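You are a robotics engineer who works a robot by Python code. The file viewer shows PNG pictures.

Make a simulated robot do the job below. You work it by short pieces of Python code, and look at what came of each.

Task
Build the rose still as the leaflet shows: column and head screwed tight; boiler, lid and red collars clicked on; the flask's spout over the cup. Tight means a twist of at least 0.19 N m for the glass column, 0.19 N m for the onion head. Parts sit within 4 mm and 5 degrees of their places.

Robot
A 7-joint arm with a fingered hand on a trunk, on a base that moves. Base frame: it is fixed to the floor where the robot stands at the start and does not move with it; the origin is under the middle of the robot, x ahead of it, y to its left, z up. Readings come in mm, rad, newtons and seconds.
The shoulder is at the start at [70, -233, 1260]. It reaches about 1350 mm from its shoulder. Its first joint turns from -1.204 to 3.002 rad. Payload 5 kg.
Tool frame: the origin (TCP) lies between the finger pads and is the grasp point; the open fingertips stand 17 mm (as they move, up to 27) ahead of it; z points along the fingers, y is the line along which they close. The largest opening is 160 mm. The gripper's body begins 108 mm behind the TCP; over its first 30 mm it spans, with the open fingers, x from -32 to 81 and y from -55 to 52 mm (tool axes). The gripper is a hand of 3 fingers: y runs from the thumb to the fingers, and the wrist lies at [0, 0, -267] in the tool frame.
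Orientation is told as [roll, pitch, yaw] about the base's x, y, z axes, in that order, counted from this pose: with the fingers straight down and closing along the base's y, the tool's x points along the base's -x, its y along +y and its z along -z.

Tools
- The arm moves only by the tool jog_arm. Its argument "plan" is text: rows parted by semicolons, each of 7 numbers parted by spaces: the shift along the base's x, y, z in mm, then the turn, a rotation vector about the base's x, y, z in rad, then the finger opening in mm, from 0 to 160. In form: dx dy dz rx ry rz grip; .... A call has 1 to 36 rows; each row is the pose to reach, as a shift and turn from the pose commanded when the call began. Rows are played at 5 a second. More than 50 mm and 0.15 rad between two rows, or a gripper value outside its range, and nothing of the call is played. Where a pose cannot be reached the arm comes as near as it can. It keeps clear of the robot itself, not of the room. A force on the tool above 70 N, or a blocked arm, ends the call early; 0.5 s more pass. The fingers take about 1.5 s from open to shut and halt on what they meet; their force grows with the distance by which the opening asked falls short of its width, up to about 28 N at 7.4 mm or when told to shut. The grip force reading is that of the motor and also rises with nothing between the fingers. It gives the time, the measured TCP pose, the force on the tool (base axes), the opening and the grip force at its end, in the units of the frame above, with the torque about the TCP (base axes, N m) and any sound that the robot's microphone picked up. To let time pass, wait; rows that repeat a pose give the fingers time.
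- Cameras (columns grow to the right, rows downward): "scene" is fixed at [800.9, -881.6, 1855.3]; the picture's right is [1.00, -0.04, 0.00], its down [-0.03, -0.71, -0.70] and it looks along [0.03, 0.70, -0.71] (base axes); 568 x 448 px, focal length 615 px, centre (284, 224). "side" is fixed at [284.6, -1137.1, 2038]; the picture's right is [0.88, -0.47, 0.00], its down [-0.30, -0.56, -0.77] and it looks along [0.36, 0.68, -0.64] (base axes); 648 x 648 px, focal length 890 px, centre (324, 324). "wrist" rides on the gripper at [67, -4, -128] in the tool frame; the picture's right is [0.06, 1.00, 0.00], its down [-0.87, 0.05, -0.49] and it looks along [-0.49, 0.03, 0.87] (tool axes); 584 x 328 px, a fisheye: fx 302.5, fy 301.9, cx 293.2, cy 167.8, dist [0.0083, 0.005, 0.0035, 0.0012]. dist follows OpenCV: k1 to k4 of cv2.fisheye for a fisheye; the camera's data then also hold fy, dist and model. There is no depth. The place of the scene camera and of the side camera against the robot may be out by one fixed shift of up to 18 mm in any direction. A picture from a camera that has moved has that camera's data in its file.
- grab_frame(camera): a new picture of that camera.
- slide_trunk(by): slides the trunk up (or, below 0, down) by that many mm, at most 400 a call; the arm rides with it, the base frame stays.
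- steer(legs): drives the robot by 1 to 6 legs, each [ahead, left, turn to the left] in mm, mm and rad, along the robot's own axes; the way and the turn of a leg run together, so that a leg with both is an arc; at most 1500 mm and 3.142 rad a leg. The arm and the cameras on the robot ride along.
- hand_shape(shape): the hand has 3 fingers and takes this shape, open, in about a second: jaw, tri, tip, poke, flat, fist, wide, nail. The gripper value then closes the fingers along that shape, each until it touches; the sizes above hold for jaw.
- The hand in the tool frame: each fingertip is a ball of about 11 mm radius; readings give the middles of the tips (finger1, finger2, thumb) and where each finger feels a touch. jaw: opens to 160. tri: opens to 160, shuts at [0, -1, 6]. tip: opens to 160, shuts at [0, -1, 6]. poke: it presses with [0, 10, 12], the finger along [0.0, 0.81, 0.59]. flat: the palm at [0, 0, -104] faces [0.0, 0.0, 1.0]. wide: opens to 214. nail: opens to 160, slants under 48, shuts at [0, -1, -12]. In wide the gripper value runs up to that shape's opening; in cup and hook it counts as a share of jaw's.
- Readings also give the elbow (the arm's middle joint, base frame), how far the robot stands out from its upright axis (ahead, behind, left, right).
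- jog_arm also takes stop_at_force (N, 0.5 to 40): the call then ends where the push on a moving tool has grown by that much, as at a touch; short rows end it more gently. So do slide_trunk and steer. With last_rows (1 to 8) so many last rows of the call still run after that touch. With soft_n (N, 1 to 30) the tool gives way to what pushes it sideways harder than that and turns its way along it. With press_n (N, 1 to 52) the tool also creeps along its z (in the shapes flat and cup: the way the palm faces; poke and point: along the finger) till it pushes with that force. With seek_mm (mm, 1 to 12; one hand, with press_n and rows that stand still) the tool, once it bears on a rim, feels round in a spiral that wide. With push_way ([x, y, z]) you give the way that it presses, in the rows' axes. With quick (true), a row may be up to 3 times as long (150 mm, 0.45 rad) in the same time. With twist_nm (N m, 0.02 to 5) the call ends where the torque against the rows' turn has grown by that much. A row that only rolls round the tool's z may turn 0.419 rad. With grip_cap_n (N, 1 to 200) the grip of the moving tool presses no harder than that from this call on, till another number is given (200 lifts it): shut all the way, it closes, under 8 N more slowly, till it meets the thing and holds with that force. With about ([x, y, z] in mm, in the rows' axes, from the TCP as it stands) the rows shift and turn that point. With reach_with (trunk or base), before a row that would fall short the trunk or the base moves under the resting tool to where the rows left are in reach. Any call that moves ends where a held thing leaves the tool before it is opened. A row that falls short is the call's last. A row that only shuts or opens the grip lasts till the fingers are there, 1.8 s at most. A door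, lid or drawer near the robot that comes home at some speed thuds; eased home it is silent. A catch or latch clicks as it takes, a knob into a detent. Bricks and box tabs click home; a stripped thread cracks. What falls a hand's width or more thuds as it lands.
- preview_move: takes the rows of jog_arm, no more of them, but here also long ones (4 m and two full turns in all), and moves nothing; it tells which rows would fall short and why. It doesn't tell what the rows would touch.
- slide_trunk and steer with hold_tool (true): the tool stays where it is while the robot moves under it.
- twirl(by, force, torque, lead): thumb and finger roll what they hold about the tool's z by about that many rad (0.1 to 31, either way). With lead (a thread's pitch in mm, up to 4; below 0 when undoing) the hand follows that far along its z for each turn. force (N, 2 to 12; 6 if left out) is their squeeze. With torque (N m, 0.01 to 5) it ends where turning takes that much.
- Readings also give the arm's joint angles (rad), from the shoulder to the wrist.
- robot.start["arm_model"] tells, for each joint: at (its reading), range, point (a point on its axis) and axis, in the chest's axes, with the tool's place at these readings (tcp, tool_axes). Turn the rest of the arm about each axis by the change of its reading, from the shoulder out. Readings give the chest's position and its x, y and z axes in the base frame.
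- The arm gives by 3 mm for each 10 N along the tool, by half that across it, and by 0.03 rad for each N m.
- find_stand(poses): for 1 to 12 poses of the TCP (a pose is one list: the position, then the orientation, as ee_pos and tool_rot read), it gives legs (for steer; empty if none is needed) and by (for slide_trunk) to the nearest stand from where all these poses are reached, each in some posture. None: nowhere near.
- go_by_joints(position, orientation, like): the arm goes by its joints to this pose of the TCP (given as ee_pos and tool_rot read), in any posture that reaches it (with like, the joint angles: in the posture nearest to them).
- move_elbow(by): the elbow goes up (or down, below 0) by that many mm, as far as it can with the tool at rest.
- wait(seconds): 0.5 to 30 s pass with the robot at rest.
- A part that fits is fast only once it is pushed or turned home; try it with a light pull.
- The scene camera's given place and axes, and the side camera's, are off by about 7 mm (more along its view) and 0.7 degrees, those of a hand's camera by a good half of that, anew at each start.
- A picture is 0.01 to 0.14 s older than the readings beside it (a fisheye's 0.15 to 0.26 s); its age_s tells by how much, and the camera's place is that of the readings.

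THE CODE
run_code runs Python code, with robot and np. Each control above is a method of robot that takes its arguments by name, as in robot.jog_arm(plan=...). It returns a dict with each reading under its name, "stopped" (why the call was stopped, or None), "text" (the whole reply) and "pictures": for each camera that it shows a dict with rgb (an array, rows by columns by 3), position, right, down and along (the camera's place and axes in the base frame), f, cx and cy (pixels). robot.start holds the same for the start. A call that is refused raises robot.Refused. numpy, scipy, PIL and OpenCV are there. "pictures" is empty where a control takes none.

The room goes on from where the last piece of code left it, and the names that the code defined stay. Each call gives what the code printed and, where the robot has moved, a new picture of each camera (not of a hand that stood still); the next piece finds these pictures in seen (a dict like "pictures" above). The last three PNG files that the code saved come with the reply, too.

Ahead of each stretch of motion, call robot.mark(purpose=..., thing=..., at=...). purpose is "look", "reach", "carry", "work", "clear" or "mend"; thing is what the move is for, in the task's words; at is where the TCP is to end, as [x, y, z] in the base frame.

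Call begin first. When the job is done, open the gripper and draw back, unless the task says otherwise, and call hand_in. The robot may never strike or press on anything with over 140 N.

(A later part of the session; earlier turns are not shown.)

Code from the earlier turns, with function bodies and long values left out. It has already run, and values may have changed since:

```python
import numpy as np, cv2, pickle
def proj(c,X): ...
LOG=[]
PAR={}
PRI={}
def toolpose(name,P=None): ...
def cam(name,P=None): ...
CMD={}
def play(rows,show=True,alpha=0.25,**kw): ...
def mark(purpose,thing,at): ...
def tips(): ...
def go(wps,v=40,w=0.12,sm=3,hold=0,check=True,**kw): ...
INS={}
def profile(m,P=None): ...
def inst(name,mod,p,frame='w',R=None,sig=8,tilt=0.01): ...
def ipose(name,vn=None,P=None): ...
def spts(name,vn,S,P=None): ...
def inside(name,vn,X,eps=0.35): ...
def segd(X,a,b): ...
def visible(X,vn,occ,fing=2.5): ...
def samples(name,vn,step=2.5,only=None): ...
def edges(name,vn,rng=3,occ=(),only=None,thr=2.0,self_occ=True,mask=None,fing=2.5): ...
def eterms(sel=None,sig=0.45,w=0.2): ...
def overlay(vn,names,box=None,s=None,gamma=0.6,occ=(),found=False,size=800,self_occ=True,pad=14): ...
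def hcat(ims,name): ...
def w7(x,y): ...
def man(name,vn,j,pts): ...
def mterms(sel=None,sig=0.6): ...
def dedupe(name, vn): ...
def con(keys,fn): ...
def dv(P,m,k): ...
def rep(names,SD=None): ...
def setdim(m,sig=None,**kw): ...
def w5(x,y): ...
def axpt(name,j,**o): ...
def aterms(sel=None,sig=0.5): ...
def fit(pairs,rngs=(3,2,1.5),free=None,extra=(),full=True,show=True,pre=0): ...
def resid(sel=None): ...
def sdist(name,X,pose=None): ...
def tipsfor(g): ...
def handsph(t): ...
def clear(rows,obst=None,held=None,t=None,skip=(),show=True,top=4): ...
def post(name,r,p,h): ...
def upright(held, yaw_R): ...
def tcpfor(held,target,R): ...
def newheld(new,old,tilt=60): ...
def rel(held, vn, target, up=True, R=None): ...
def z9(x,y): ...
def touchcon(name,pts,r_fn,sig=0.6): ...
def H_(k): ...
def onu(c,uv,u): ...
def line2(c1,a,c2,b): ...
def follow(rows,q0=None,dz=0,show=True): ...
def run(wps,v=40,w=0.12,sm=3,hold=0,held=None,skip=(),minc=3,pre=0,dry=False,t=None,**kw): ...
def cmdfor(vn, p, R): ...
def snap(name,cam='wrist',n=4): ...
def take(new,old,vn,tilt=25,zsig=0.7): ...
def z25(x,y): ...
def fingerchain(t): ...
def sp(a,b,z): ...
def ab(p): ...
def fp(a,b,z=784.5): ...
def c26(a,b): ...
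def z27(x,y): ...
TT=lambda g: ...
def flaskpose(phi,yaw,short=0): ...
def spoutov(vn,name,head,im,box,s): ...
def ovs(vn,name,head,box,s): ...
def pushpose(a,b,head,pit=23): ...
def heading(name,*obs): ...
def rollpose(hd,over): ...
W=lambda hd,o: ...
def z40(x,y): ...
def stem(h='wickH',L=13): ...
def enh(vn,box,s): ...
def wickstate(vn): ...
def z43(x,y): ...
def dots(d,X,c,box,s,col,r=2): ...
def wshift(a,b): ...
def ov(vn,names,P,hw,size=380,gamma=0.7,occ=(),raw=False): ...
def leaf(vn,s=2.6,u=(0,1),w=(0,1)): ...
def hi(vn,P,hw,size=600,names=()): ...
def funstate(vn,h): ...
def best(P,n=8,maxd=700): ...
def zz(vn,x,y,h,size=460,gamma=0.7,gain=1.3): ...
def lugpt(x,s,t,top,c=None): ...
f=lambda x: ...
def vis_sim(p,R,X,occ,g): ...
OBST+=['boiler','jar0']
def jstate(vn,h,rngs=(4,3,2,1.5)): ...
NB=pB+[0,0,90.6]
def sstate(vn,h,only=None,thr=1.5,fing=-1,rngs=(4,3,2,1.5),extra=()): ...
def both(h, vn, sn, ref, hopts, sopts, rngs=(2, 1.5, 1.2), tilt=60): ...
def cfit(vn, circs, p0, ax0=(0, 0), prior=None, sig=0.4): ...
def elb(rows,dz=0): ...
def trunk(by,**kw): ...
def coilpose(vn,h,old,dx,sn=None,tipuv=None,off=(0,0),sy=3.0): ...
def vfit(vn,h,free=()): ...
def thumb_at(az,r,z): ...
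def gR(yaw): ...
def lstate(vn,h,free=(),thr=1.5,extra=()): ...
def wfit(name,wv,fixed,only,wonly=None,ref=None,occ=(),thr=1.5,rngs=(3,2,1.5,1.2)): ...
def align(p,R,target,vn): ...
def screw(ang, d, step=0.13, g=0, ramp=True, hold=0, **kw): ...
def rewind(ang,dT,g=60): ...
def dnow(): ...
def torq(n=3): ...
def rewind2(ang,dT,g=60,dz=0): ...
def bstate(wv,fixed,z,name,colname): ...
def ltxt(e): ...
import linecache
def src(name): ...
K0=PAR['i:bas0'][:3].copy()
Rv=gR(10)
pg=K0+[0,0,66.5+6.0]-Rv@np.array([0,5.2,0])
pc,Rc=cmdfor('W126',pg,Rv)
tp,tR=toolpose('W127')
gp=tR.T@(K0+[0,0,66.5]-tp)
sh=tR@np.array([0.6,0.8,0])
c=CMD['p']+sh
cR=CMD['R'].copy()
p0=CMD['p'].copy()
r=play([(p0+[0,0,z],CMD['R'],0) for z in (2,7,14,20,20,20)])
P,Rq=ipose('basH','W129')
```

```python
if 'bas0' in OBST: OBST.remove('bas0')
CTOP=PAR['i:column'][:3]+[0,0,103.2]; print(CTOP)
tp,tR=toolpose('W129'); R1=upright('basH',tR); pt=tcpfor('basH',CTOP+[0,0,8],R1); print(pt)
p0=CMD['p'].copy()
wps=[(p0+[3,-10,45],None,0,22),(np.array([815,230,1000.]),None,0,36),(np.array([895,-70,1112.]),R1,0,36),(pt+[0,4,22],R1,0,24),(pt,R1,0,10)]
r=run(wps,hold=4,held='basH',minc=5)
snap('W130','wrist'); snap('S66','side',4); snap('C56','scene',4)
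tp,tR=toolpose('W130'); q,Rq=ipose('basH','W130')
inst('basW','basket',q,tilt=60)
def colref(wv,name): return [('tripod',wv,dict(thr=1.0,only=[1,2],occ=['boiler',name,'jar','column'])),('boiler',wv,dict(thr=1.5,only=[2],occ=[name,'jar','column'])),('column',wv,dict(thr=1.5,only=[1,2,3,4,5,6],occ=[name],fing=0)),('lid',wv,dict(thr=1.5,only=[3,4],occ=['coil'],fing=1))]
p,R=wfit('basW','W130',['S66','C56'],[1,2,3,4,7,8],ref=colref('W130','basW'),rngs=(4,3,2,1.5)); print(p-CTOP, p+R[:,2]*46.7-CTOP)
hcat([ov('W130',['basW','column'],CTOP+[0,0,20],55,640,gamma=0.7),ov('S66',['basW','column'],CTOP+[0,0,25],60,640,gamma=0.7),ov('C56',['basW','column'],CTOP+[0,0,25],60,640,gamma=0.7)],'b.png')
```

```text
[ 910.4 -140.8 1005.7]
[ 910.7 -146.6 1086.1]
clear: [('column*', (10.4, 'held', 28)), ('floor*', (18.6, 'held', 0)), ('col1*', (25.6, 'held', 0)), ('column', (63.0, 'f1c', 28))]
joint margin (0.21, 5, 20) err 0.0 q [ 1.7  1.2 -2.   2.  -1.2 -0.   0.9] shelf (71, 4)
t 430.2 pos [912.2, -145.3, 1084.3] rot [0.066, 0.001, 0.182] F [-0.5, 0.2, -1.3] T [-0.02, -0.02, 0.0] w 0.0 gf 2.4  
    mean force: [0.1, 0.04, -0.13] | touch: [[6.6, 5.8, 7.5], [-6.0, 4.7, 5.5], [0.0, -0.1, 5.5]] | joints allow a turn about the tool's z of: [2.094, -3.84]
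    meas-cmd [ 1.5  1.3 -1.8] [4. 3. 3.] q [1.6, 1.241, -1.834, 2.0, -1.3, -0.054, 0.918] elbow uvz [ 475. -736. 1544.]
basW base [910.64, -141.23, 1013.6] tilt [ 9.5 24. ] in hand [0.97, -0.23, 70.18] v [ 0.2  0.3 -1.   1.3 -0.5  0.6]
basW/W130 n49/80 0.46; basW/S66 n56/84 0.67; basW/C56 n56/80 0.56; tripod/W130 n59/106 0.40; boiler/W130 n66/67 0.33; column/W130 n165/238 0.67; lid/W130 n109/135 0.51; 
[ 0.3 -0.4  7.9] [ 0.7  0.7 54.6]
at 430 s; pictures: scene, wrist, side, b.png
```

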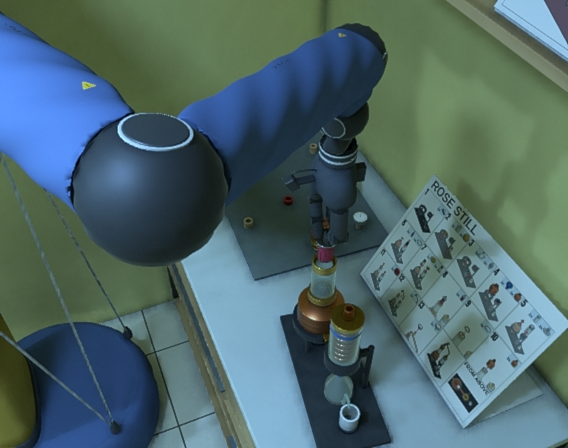

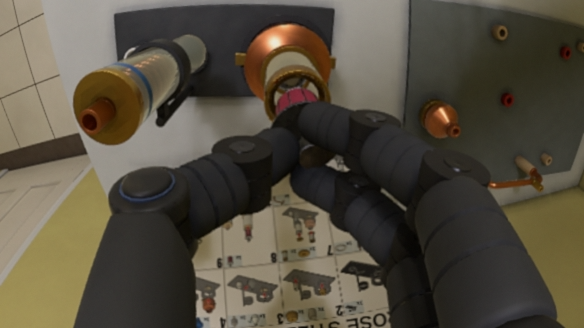

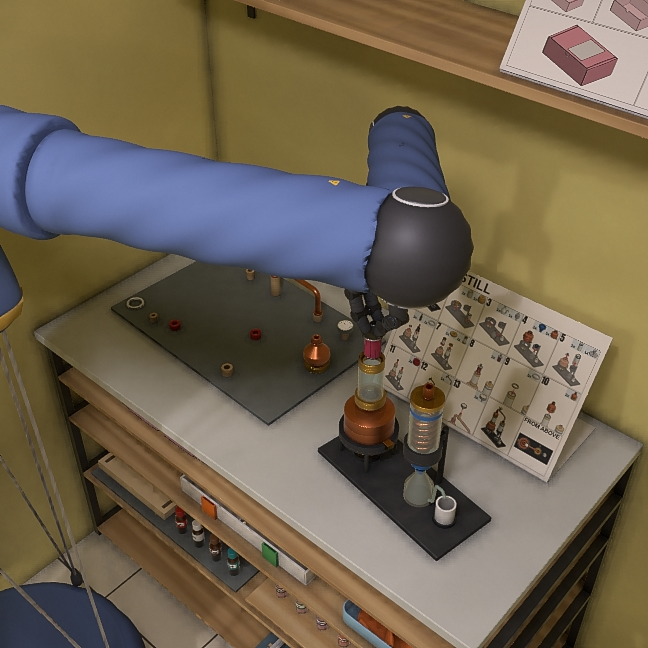

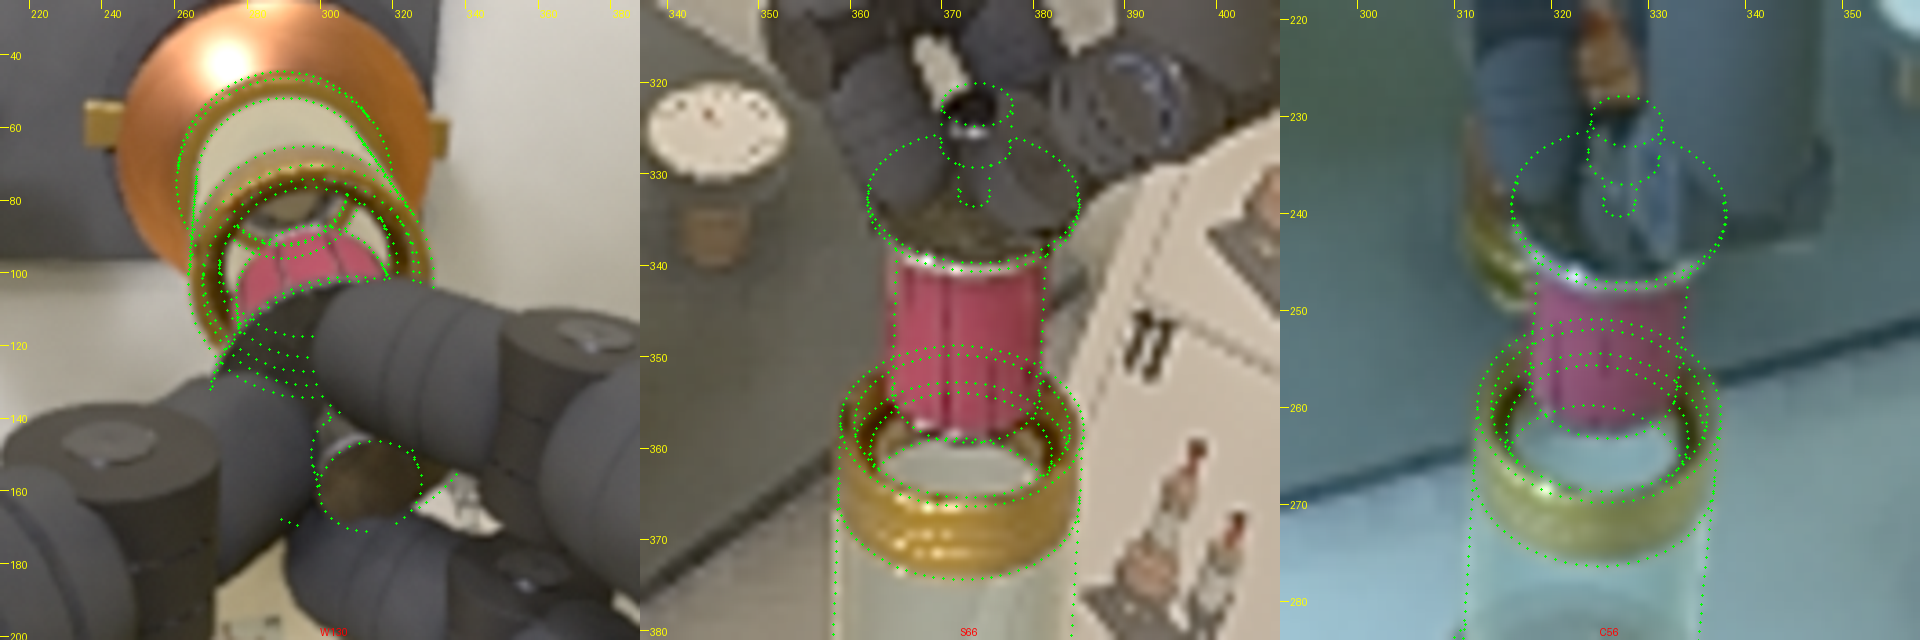

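```python
c=CMD['p']+[-0.6,-0.7,0]; cR=CMD['R'].copy()
r=go([(c+[0,0,-4],cR,0,4),(c+[0,0,-50.5],cR,0,5)],sm=1,check=False,hold=2,stop_at_force=3)
snap('W131','wrist'); snap('S67','side',6); snap('C57','scene',6)
tp,tR=toolpose('W131'); 
inst('basW2','basket',tp+tR@np.array([0.97,-0.23,70.2]),tilt=40); PAR['i:basW2'][3:]=PAR['i:basW'][3:]; PRI['i:basW2'][0][3:]=PAR['i:basW'][3:]
p,R=wfit('basW2','W131',['S67','C57'],[2,3,4,7,8],ref=colref('W131','basW2'),occ=['column'],rngs=(3,2,1.5)); print(p-CTOP, p+R[:,2]*46.7-CTOP)
hcat([ov('W131',['basW2','column'],CTOP+[0,0,5],40,640,gamma=0.6),ov('S67',['basW2','column'],CTOP+[0,0,5],40,640,gamma=0.7),ov('C57',['basW2','column'],CTOP+[0,0,5],40,640,gamma=0.7)],'b.png')
hcat([ov(v,[],CTOP+[0,0,5],40,640,gamma=0.6) for v in ['W131','S67','C57']],'c.png')
```

```text
t 432.9 pos [910.4, -148.3, 1034.6] rot [0.066, 0.001, 0.182] F [-0.4, -0.4, -0.5] T [0.01, -0.03, 0.01] w 0.0 gf 2.9  
    mean force: [0.4, 0.13, -0.22] | touch: [[5.8, 5.6, 7.3], [-6.0, 5.4, 6.6], [0.4, -1.4, 6.6]] | joints allow a turn about the tool's z of: [2.094, -3.84]
    meas-cmd [ 0.3 -1.  -1. ] [4. 3. 3.] q [1.541, 1.223, -1.876, 1.963, -1.213, -0.099, 0.888] elbow uvz [ 481. -732. 1530.]
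basW2 base [909.79, -143.08, 962.46] tilt [11.1 32. ] in hand [1.12, -0.91, 70.51] v [ 0.9  0.7 -1.3  2.7 -0.3  0.1]
basW2/W131 n41/48 0.66; basW2/S67 n47/60 0.67; basW2/C57 n31/59 0.60; tripod/W131 n57/102 0.51; boiler/W131 n75/76 0.34; column/W131 n173/243 0.66; lid/W131 n111/151 0.58; 
[ -0.6  -2.3 -43.2] [-0.1 -0.8  3.4]
at 433 s; pictures: scene, wrist, side, b.png, c.png
```

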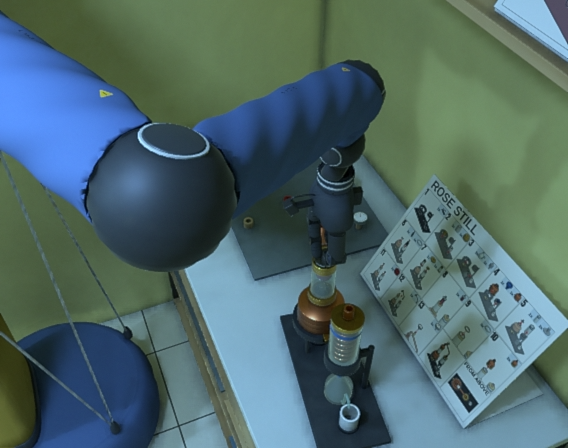

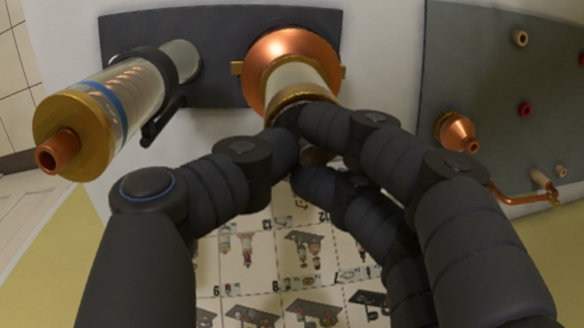

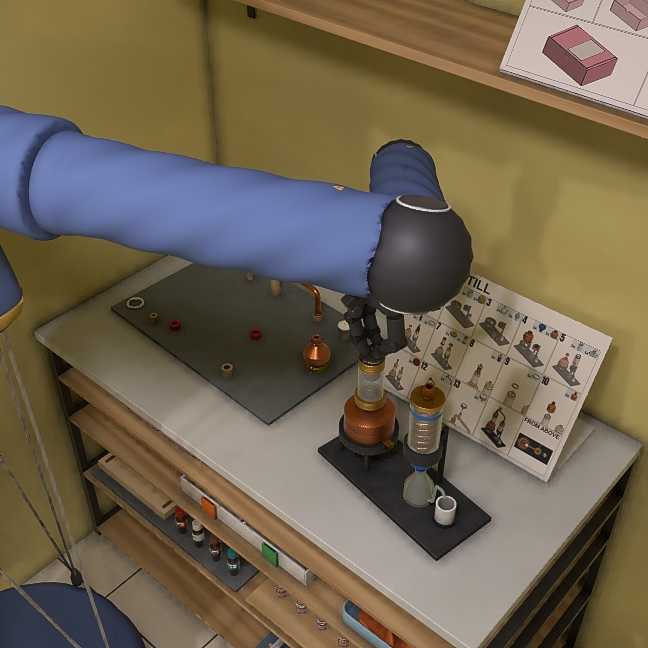

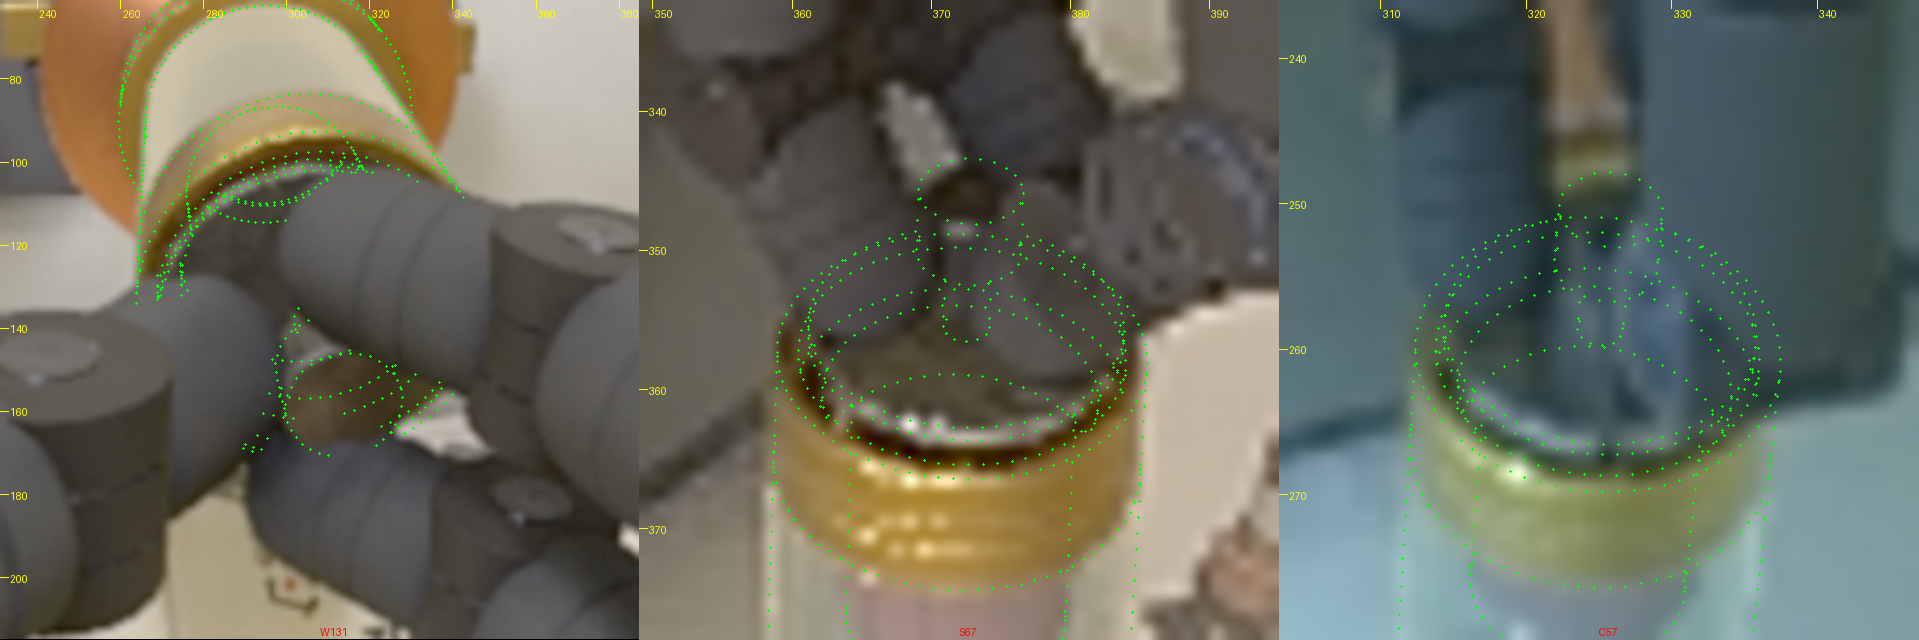

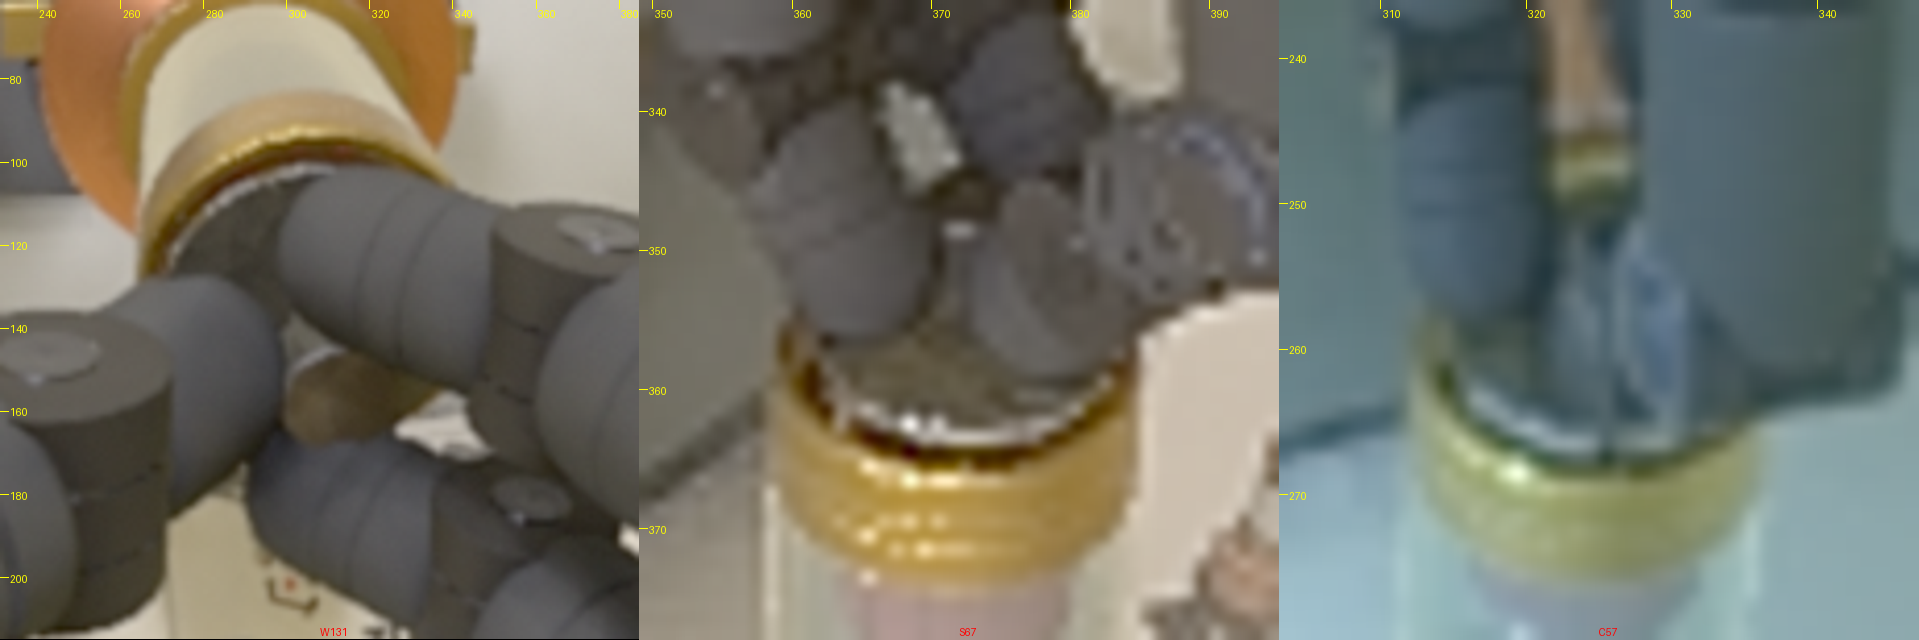

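```python
c=CMD['p']+[0.1,0.7,0]; cR=CMD['R'].copy()
r=go([(c+[0,0,-1],cR,0,2),(c+[0,0,-13],cR,0,1.7)],sm=1,check=False,stop_at_force=2.5)
snap('W132','wrist'); snap('S68','side',6); snap('C58','scene',6)
tp,tR=toolpose('W132'); 
inst('basW3','basket',tp+tR@np.array([1.1,-0.5,70.5]),tilt=40); PAR['i:basW3'][3:]=PAR['i:basW2'][3:]
p,R=wfit('basW3','W132',['S68','C58'],[2,3,4,7,8],ref=colref('W132','basW3'),occ=['column'],rngs=(3,2,1.5)); print(p-CTOP, p+R[:,2]*46.7-CTOP)
hcat([ov(v,[],CTOP+[0,0,5],40,640,gamma=0.6) for v in ['W132','S68','C58']],'c.png')
```

```text
t 435.2 pos [910.2, -146.4, 1025.1] rot [0.067, 0.001, 0.182] F [2.1, 0.9, 0.5] T [0.04, 0.0, -0.04] w 0.0 gf 2.3 STOP: stopped in row 8: the force on the tool changed by as much as was asked; the commanded pose now lies on the row's line, as far along as the tool got
    touch: [[12.9, 6.2, 12.8], [-8.1, 5.9, 7.8], [-0.3, -0.7, 6.0]] | joints allow a turn about the tool's z of: [2.094, -3.84] | stopped in row 8: the force on the tool changed by as much as was asked; the commanded pose now lies on the row's line, as far along as the tool got
    meas-cmd [-0.   0.2  2.5] [5. 4. 3.] q [1.524, 1.22, -1.878, 1.957, -1.199, -0.108, 0.883] elbow uvz [ 483. -730. 1528.]
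basW3 base [908.23, -143.1, 955.09] tilt [11.  35.3] in hand [2.58, -1.31, 68.09] v [ 1.1  1.  -1.1  2.   0.8 -0.2]
basW3/W132 n31/54 0.59; basW3/S68 n30/37 0.76; basW3/C58 n21/39 0.69; tripod/W132 n59/100 0.53; boiler/W132 n76/78 0.43; column/W132 n179/231 0.69; lid/W132 n111/155 0.61; 
[ -2.1  -2.3 -50.6] [-1.6 -0.6 -3.9]
at 435 s; pictures: scene, wrist, side, c.png
```

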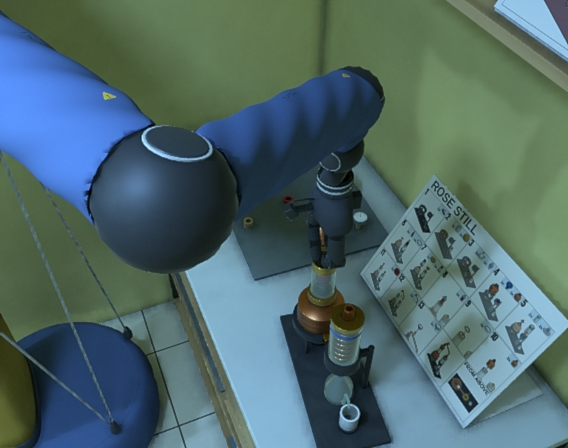

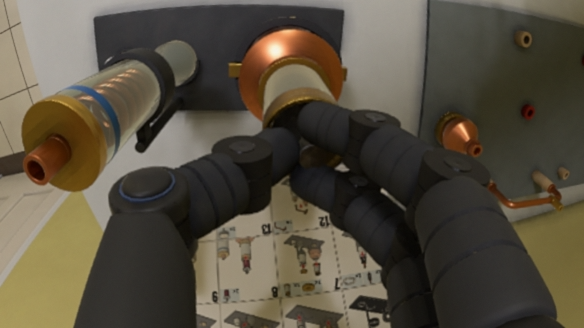

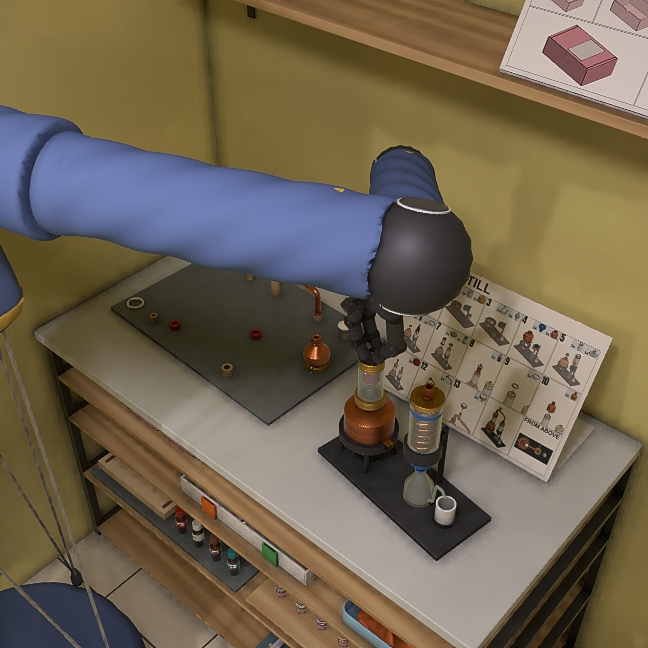

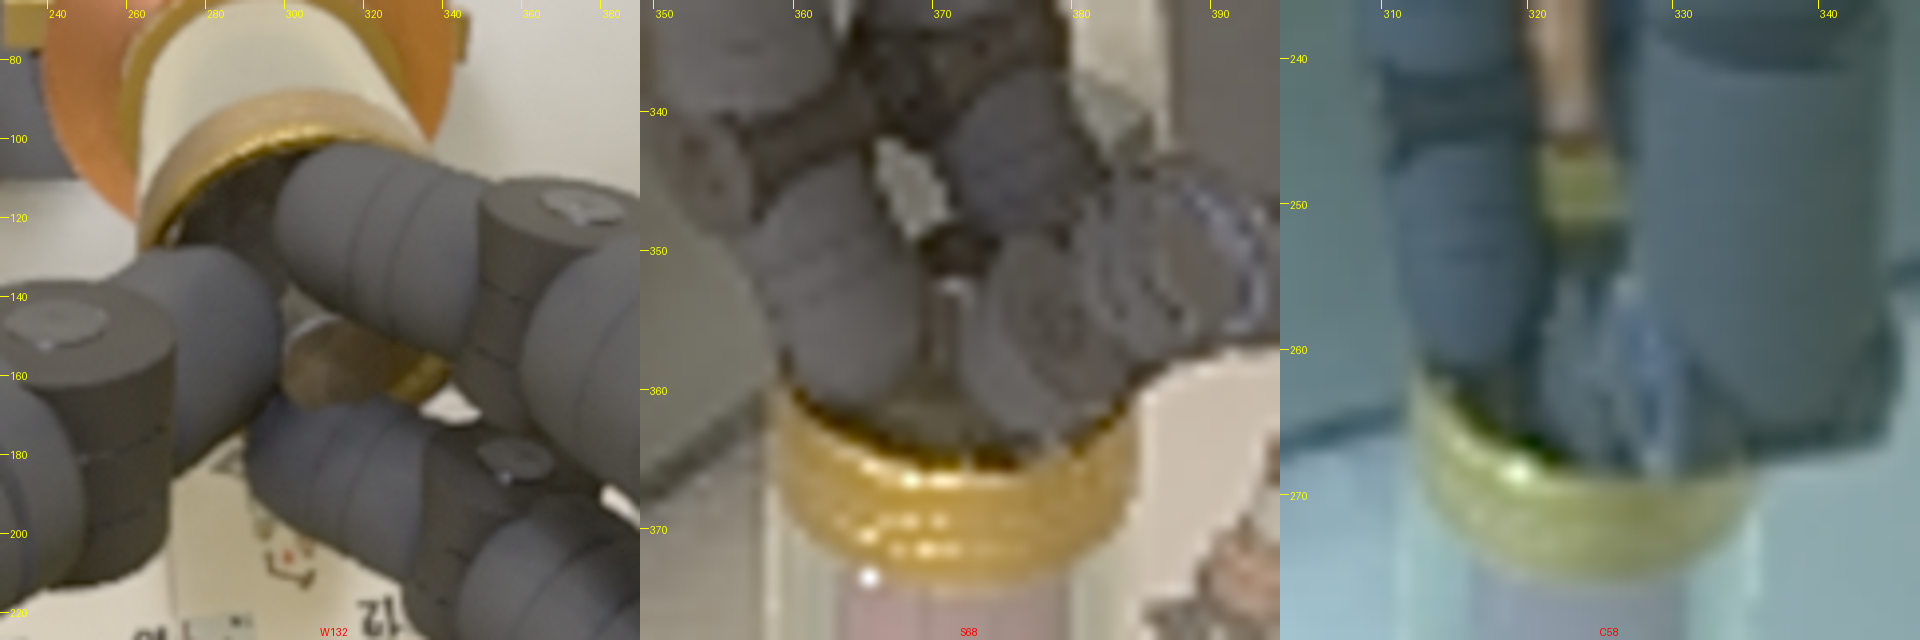

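```python
mark('clear','petal basket',(CMD['p']+[0,0,25]).tolist())
p0=CMD['p'].copy(); cR=CMD['R'].copy()
r=play([(p0+[0,0,z],cR,g) for z,g in ((0.8,4),(1.2,8),(1.8,12),(2.5,17),(3.5,23),(6,30),(12,36),(20,42),(24,46),(24,46))],grip_cap_n=8); print(r['fingertips'])
snap('W133','wrist'); snap('S69','side',6); snap('C59','scene',6)
inst('basket','basket',CTOP+[0,0,-52.7],tilt=60)
p,R=wfit('basket','W133',['S69','C59'],[1,2,3,4,7,8],wonly=[4,7,8],ref=colref('W133','basket'),occ=[],rngs=(3,2,1.5)); print(p-CTOP, p+R[:,2]*46.7-CTOP)
hcat([ov(v,['basket'],CTOP+[0,0,0],40,640,gamma=0.6) for v in ['W133','S69','C59']],'b.png')
hcat([ov(v,[],CTOP+[0,0,0],40,640,gamma=0.6) for v in ['W133','S69','C59']],'c.png')
```

```text
t 437.8 pos [910.1, -147.4, 1048.2] rot [0.067, 0.001, 0.182] F [-0.6, -0.9, 0.6] T [-0.01, -0.03, -0.03] w 44.0 gf 0.0  
    joints allow a turn about the tool's z of: [2.094, -3.84]
    meas-cmd [-0.1 -1.  -0.9] [0. 0. 0.] q [1.55, 1.232, -1.854, 1.977, -1.243, -0.089, 0.897] elbow uvz [ 478. -730. 1533.]
[[15.3, 33.0, 5.5], [-15.1, 33.3, 6.7], [0.0, -34.8, 4.4]]
basket base [912.22, -138.9, 954.8] tilt [-38.2 -21.7] in hand [-1.78, 0.21, 92.03] v [ 1.   1.2 -1.2  2.8 -0.7 -0.2]
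basket/W133 n78/108 0.69; basket/S69 n55/84 0.72; basket/C59 n49/76 0.64; tripod/W133 n57/102 0.54; boiler/W133 n73/75 0.36; column/W133 n227/317 0.75; lid/W133 n100/144 0.62; 
[  1.9   1.9 -50.9] [ 0.1  0.9 -4.2]
at 438 s; pictures: scene, wrist, side, b.png, c.png
```

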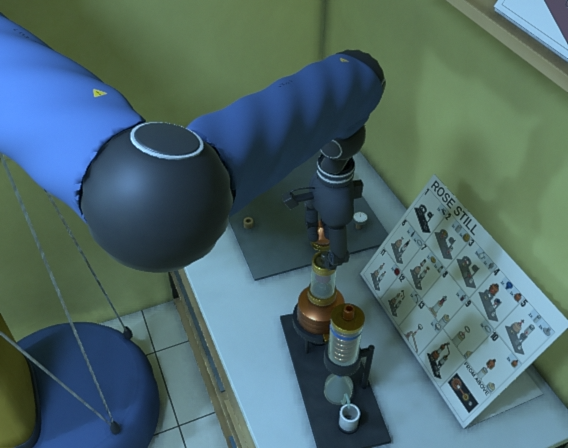

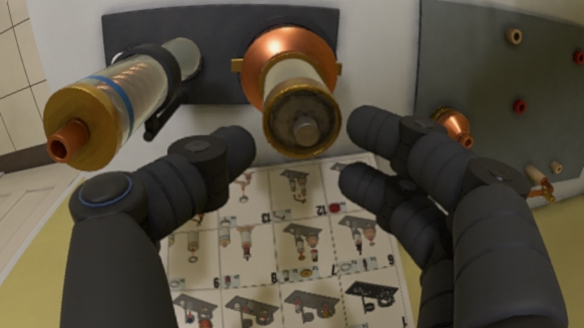

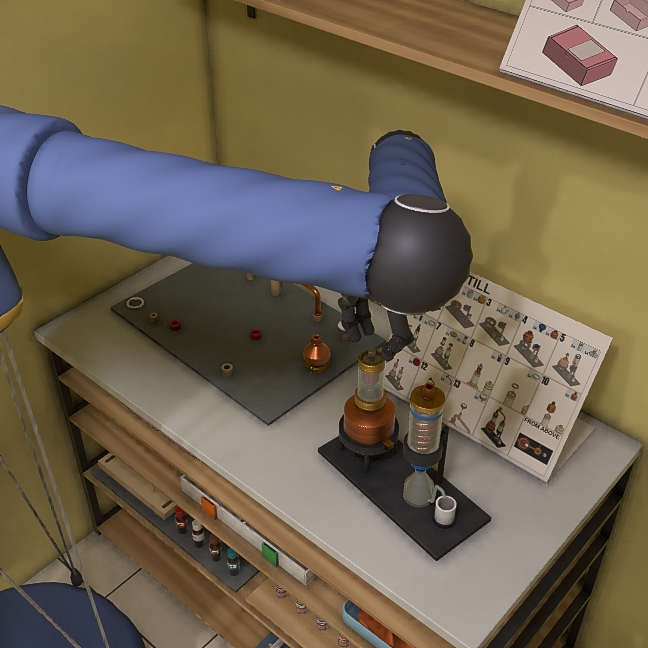

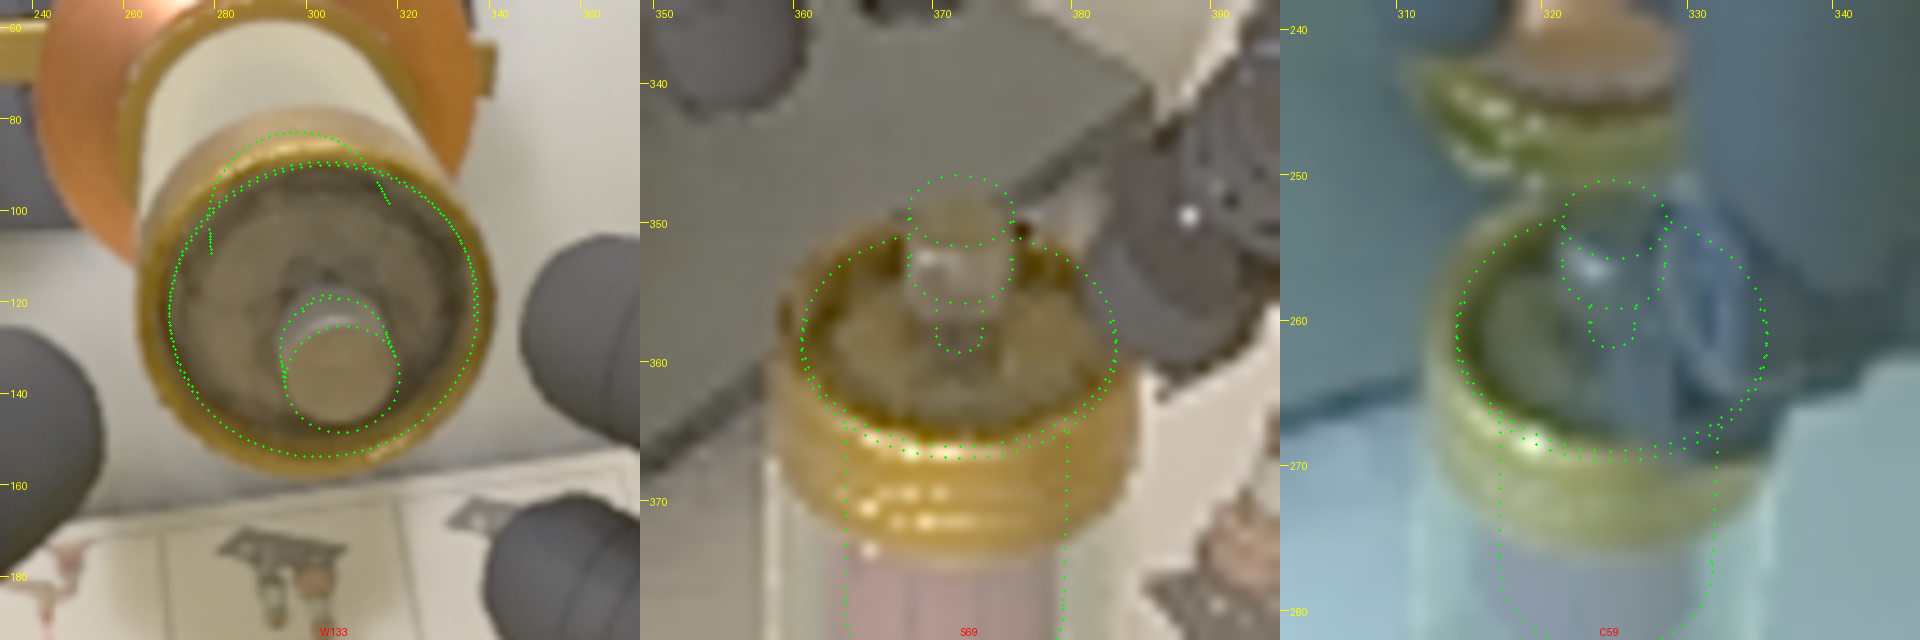

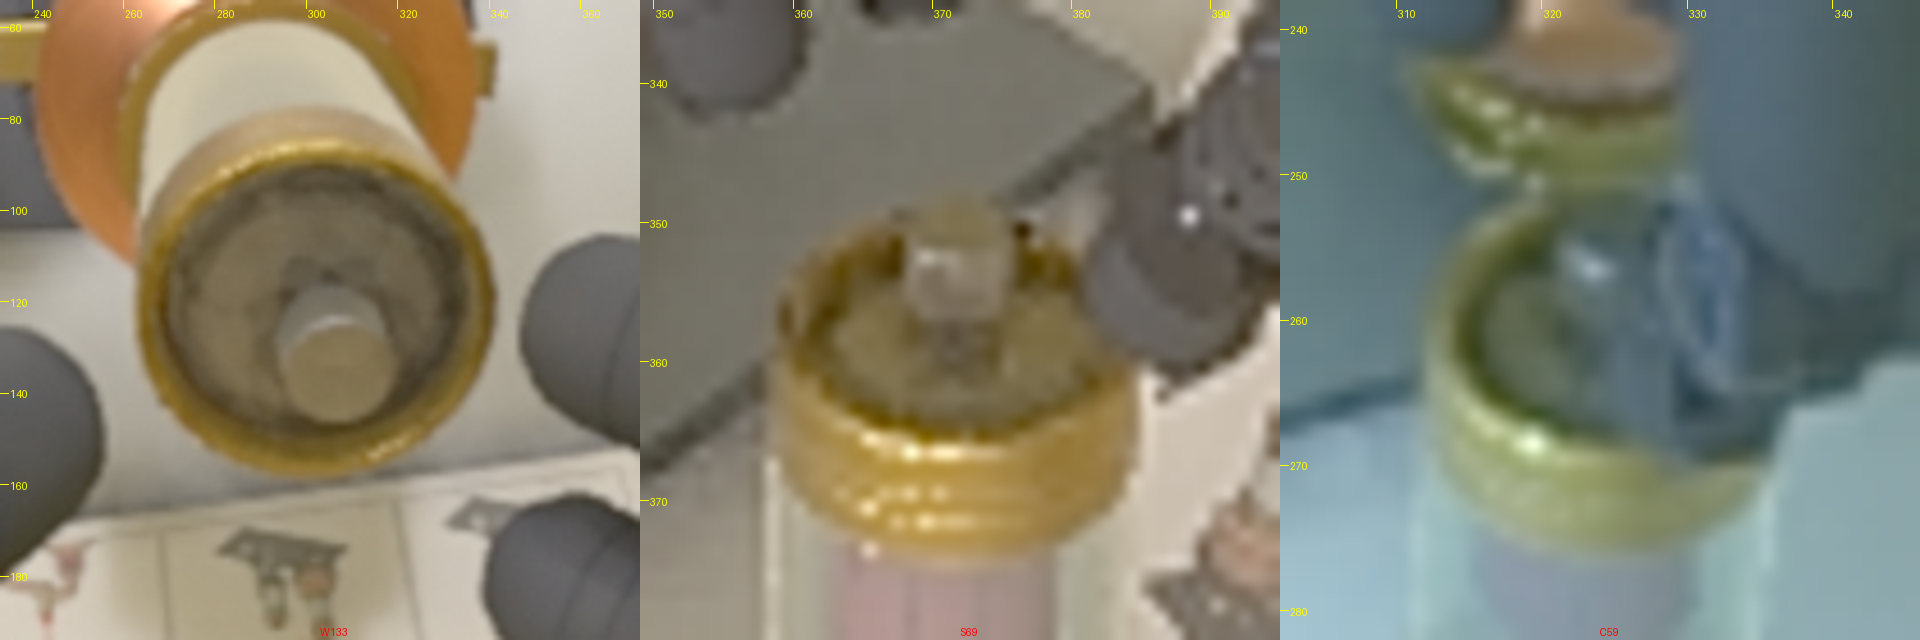

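```python
inst('basket','basket',CTOP+[0,0,-53.4],tilt=0.01)
hcat([ov(v,['basket','column'],CTOP+[0,0,-15],50,640,gamma=0.6) for v in ['W133','S69','C59']],'b.png')
print(PAR['i:ring1'],PAR['d:gasket'],PAR['d:gasket2'],INS['ring1'])
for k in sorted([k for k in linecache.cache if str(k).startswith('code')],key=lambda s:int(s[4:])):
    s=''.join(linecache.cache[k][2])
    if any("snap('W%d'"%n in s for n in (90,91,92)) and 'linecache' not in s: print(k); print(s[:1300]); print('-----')
for e in LOG:
    if 262<e['clock']<277: print(e['clock'],e['ee_pos'],e['contact_force'],e['gripper_width'],e['gripper_force'],e['fingertips'],[l for l in e['text'].split('\n') if l.startswith('touch')])
```

```text
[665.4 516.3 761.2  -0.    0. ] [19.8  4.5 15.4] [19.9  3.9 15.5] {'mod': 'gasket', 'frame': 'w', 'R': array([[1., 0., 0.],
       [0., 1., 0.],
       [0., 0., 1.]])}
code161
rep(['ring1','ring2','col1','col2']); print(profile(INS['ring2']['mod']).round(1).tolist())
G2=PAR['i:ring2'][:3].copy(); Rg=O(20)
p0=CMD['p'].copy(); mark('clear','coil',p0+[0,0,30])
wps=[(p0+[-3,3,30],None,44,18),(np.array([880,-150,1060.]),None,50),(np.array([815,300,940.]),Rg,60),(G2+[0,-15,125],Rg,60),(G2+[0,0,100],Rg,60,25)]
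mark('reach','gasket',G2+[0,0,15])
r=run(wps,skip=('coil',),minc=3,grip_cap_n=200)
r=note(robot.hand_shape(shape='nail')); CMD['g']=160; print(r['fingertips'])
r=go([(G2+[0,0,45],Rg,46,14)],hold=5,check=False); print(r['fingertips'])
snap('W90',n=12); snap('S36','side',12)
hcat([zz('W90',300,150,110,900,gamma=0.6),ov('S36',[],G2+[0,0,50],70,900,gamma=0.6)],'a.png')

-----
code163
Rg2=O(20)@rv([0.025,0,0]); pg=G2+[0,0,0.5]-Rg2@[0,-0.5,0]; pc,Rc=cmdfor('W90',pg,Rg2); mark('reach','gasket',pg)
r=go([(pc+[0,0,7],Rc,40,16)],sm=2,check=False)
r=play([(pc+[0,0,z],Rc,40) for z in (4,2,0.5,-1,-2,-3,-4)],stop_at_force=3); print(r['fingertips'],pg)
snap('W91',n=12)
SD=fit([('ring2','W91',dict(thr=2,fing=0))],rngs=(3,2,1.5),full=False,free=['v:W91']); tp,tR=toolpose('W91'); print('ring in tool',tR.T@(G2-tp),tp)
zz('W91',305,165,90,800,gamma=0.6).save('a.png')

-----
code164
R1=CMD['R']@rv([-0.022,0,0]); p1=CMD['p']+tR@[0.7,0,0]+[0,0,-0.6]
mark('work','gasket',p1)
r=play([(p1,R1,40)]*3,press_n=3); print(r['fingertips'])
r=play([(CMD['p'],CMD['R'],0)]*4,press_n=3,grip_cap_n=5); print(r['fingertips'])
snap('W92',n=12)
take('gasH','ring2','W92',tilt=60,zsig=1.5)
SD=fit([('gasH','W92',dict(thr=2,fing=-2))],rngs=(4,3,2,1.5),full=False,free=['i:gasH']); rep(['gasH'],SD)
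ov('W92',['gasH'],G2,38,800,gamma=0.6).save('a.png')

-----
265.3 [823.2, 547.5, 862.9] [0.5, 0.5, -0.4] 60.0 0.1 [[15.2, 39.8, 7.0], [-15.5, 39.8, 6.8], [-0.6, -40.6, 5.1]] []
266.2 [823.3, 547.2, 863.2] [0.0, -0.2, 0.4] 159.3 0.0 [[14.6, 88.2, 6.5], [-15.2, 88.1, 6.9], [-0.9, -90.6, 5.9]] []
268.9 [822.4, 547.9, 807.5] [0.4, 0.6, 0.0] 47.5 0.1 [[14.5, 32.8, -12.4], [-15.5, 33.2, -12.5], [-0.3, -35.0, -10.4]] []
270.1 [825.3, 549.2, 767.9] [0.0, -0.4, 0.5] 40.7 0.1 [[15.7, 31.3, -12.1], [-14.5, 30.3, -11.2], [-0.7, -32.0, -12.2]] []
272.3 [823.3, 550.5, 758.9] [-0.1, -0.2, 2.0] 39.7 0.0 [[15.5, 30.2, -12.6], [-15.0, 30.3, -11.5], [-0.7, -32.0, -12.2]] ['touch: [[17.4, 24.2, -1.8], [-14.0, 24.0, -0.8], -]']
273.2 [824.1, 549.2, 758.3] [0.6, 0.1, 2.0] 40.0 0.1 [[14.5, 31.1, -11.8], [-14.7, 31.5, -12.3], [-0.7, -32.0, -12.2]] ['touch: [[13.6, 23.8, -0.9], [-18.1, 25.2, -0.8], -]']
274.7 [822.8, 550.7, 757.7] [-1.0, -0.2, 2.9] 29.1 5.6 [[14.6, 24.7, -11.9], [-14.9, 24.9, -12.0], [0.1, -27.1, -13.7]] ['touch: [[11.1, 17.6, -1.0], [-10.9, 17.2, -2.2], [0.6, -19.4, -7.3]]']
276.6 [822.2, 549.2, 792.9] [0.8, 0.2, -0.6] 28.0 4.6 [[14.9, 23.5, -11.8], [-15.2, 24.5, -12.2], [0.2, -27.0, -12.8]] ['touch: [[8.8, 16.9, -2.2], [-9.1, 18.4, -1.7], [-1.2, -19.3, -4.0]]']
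at 438 s; pictures: b.png
```

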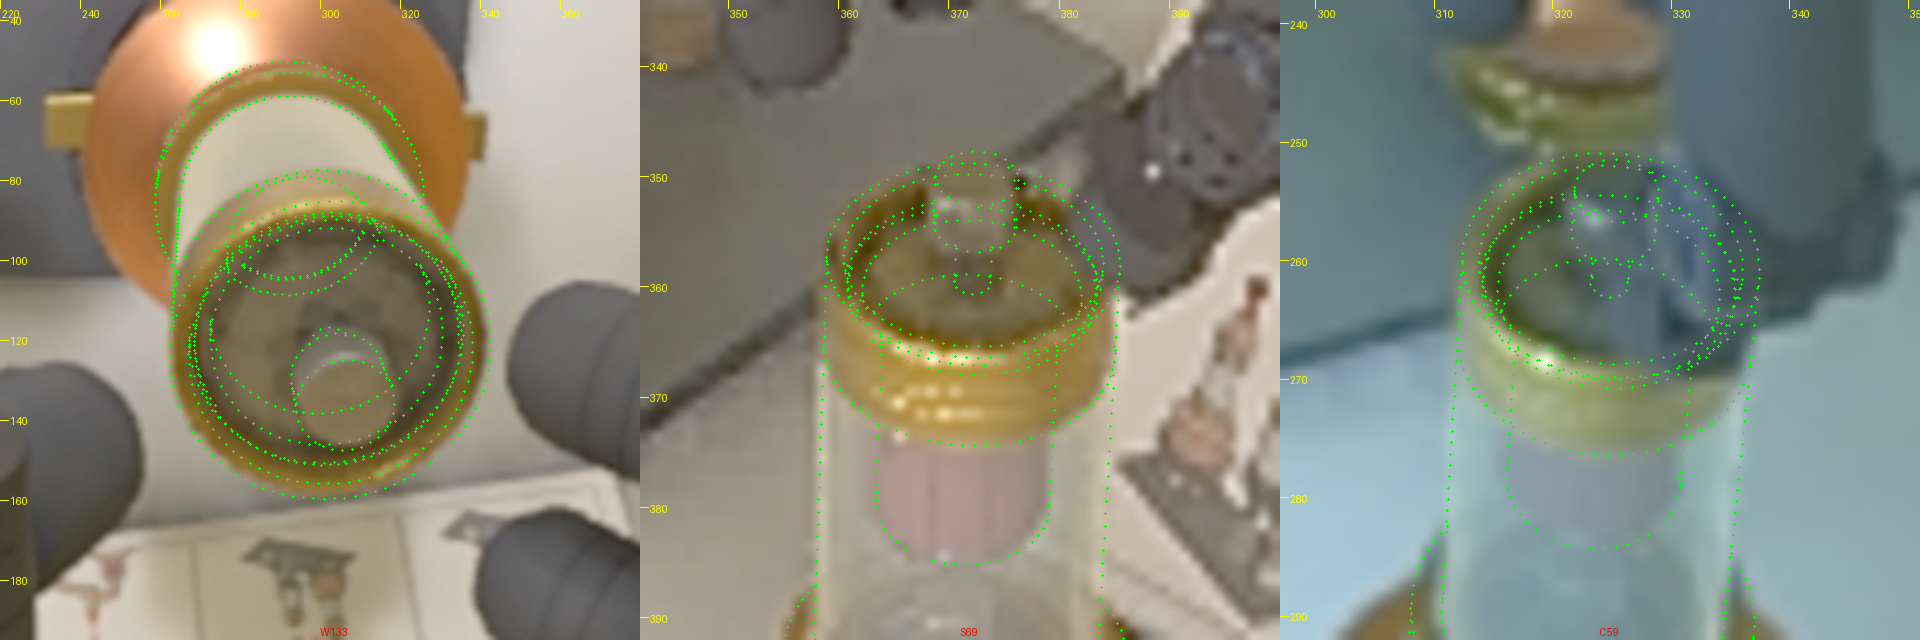

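```python
print([(e['clock'],l) for e in LOG for l in e['text'].split('\n') if 'heard' in l])
for sv,cv in [('S65','C55'),('S66','C56'),('S67','C57'),('S68','C58'),('S69','C59')]:
    out=[]
    for v in (sv,cv):
        inst('ct','column',PAR['i:column'][:3],tilt=30); 
        fit([('ct',v,dict(thr=1.5,only=[1,2,3,4]))],rngs=(2,1.5,1.2),full=False,free=['i:ct'],show=False)
        q,Rq=ipose('ct',v); out.append((v,np.round(proj(cam(v),q+Rq[:,2]*8)[0],2).tolist(),np.round(proj(cam(v),q+Rq[:,2]*90)[0],2).tolist()))
    print(out)
hcat([ov(v,['column'],CTOP+[0,0,-50],75,620,gamma=0.7) for v in ['S65','S67','S69']],'b.png')
```

```text
[(191.3, 'heard: snap'), (310.4, 'heard: snap'), (331.0, 'heard: pop'), (410.1, 'heard: snap')]
[('S65', [370.32, 396.21], [371.86, 362.9]), ('C55', [322.25, 291.75], [324.28, 264.52])]
[('S66', [370.31, 396.24], [371.67, 362.85]), ('C56', [322.24, 291.8], [324.35, 264.48])]
[('S67', [370.3, 396.25], [371.7, 362.81]), ('C57', [322.25, 291.82], [324.34, 264.43])]
[('S68', [370.34, 396.22], [371.68, 362.77]), ('C58', [322.21, 291.79], [324.35, 264.45])]
[('S69', [370.32, 396.24], [371.69, 362.79]), ('C59', [322.24, 291.8], [324.3, 264.49])]
at 438 s; pictures: b.png
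```

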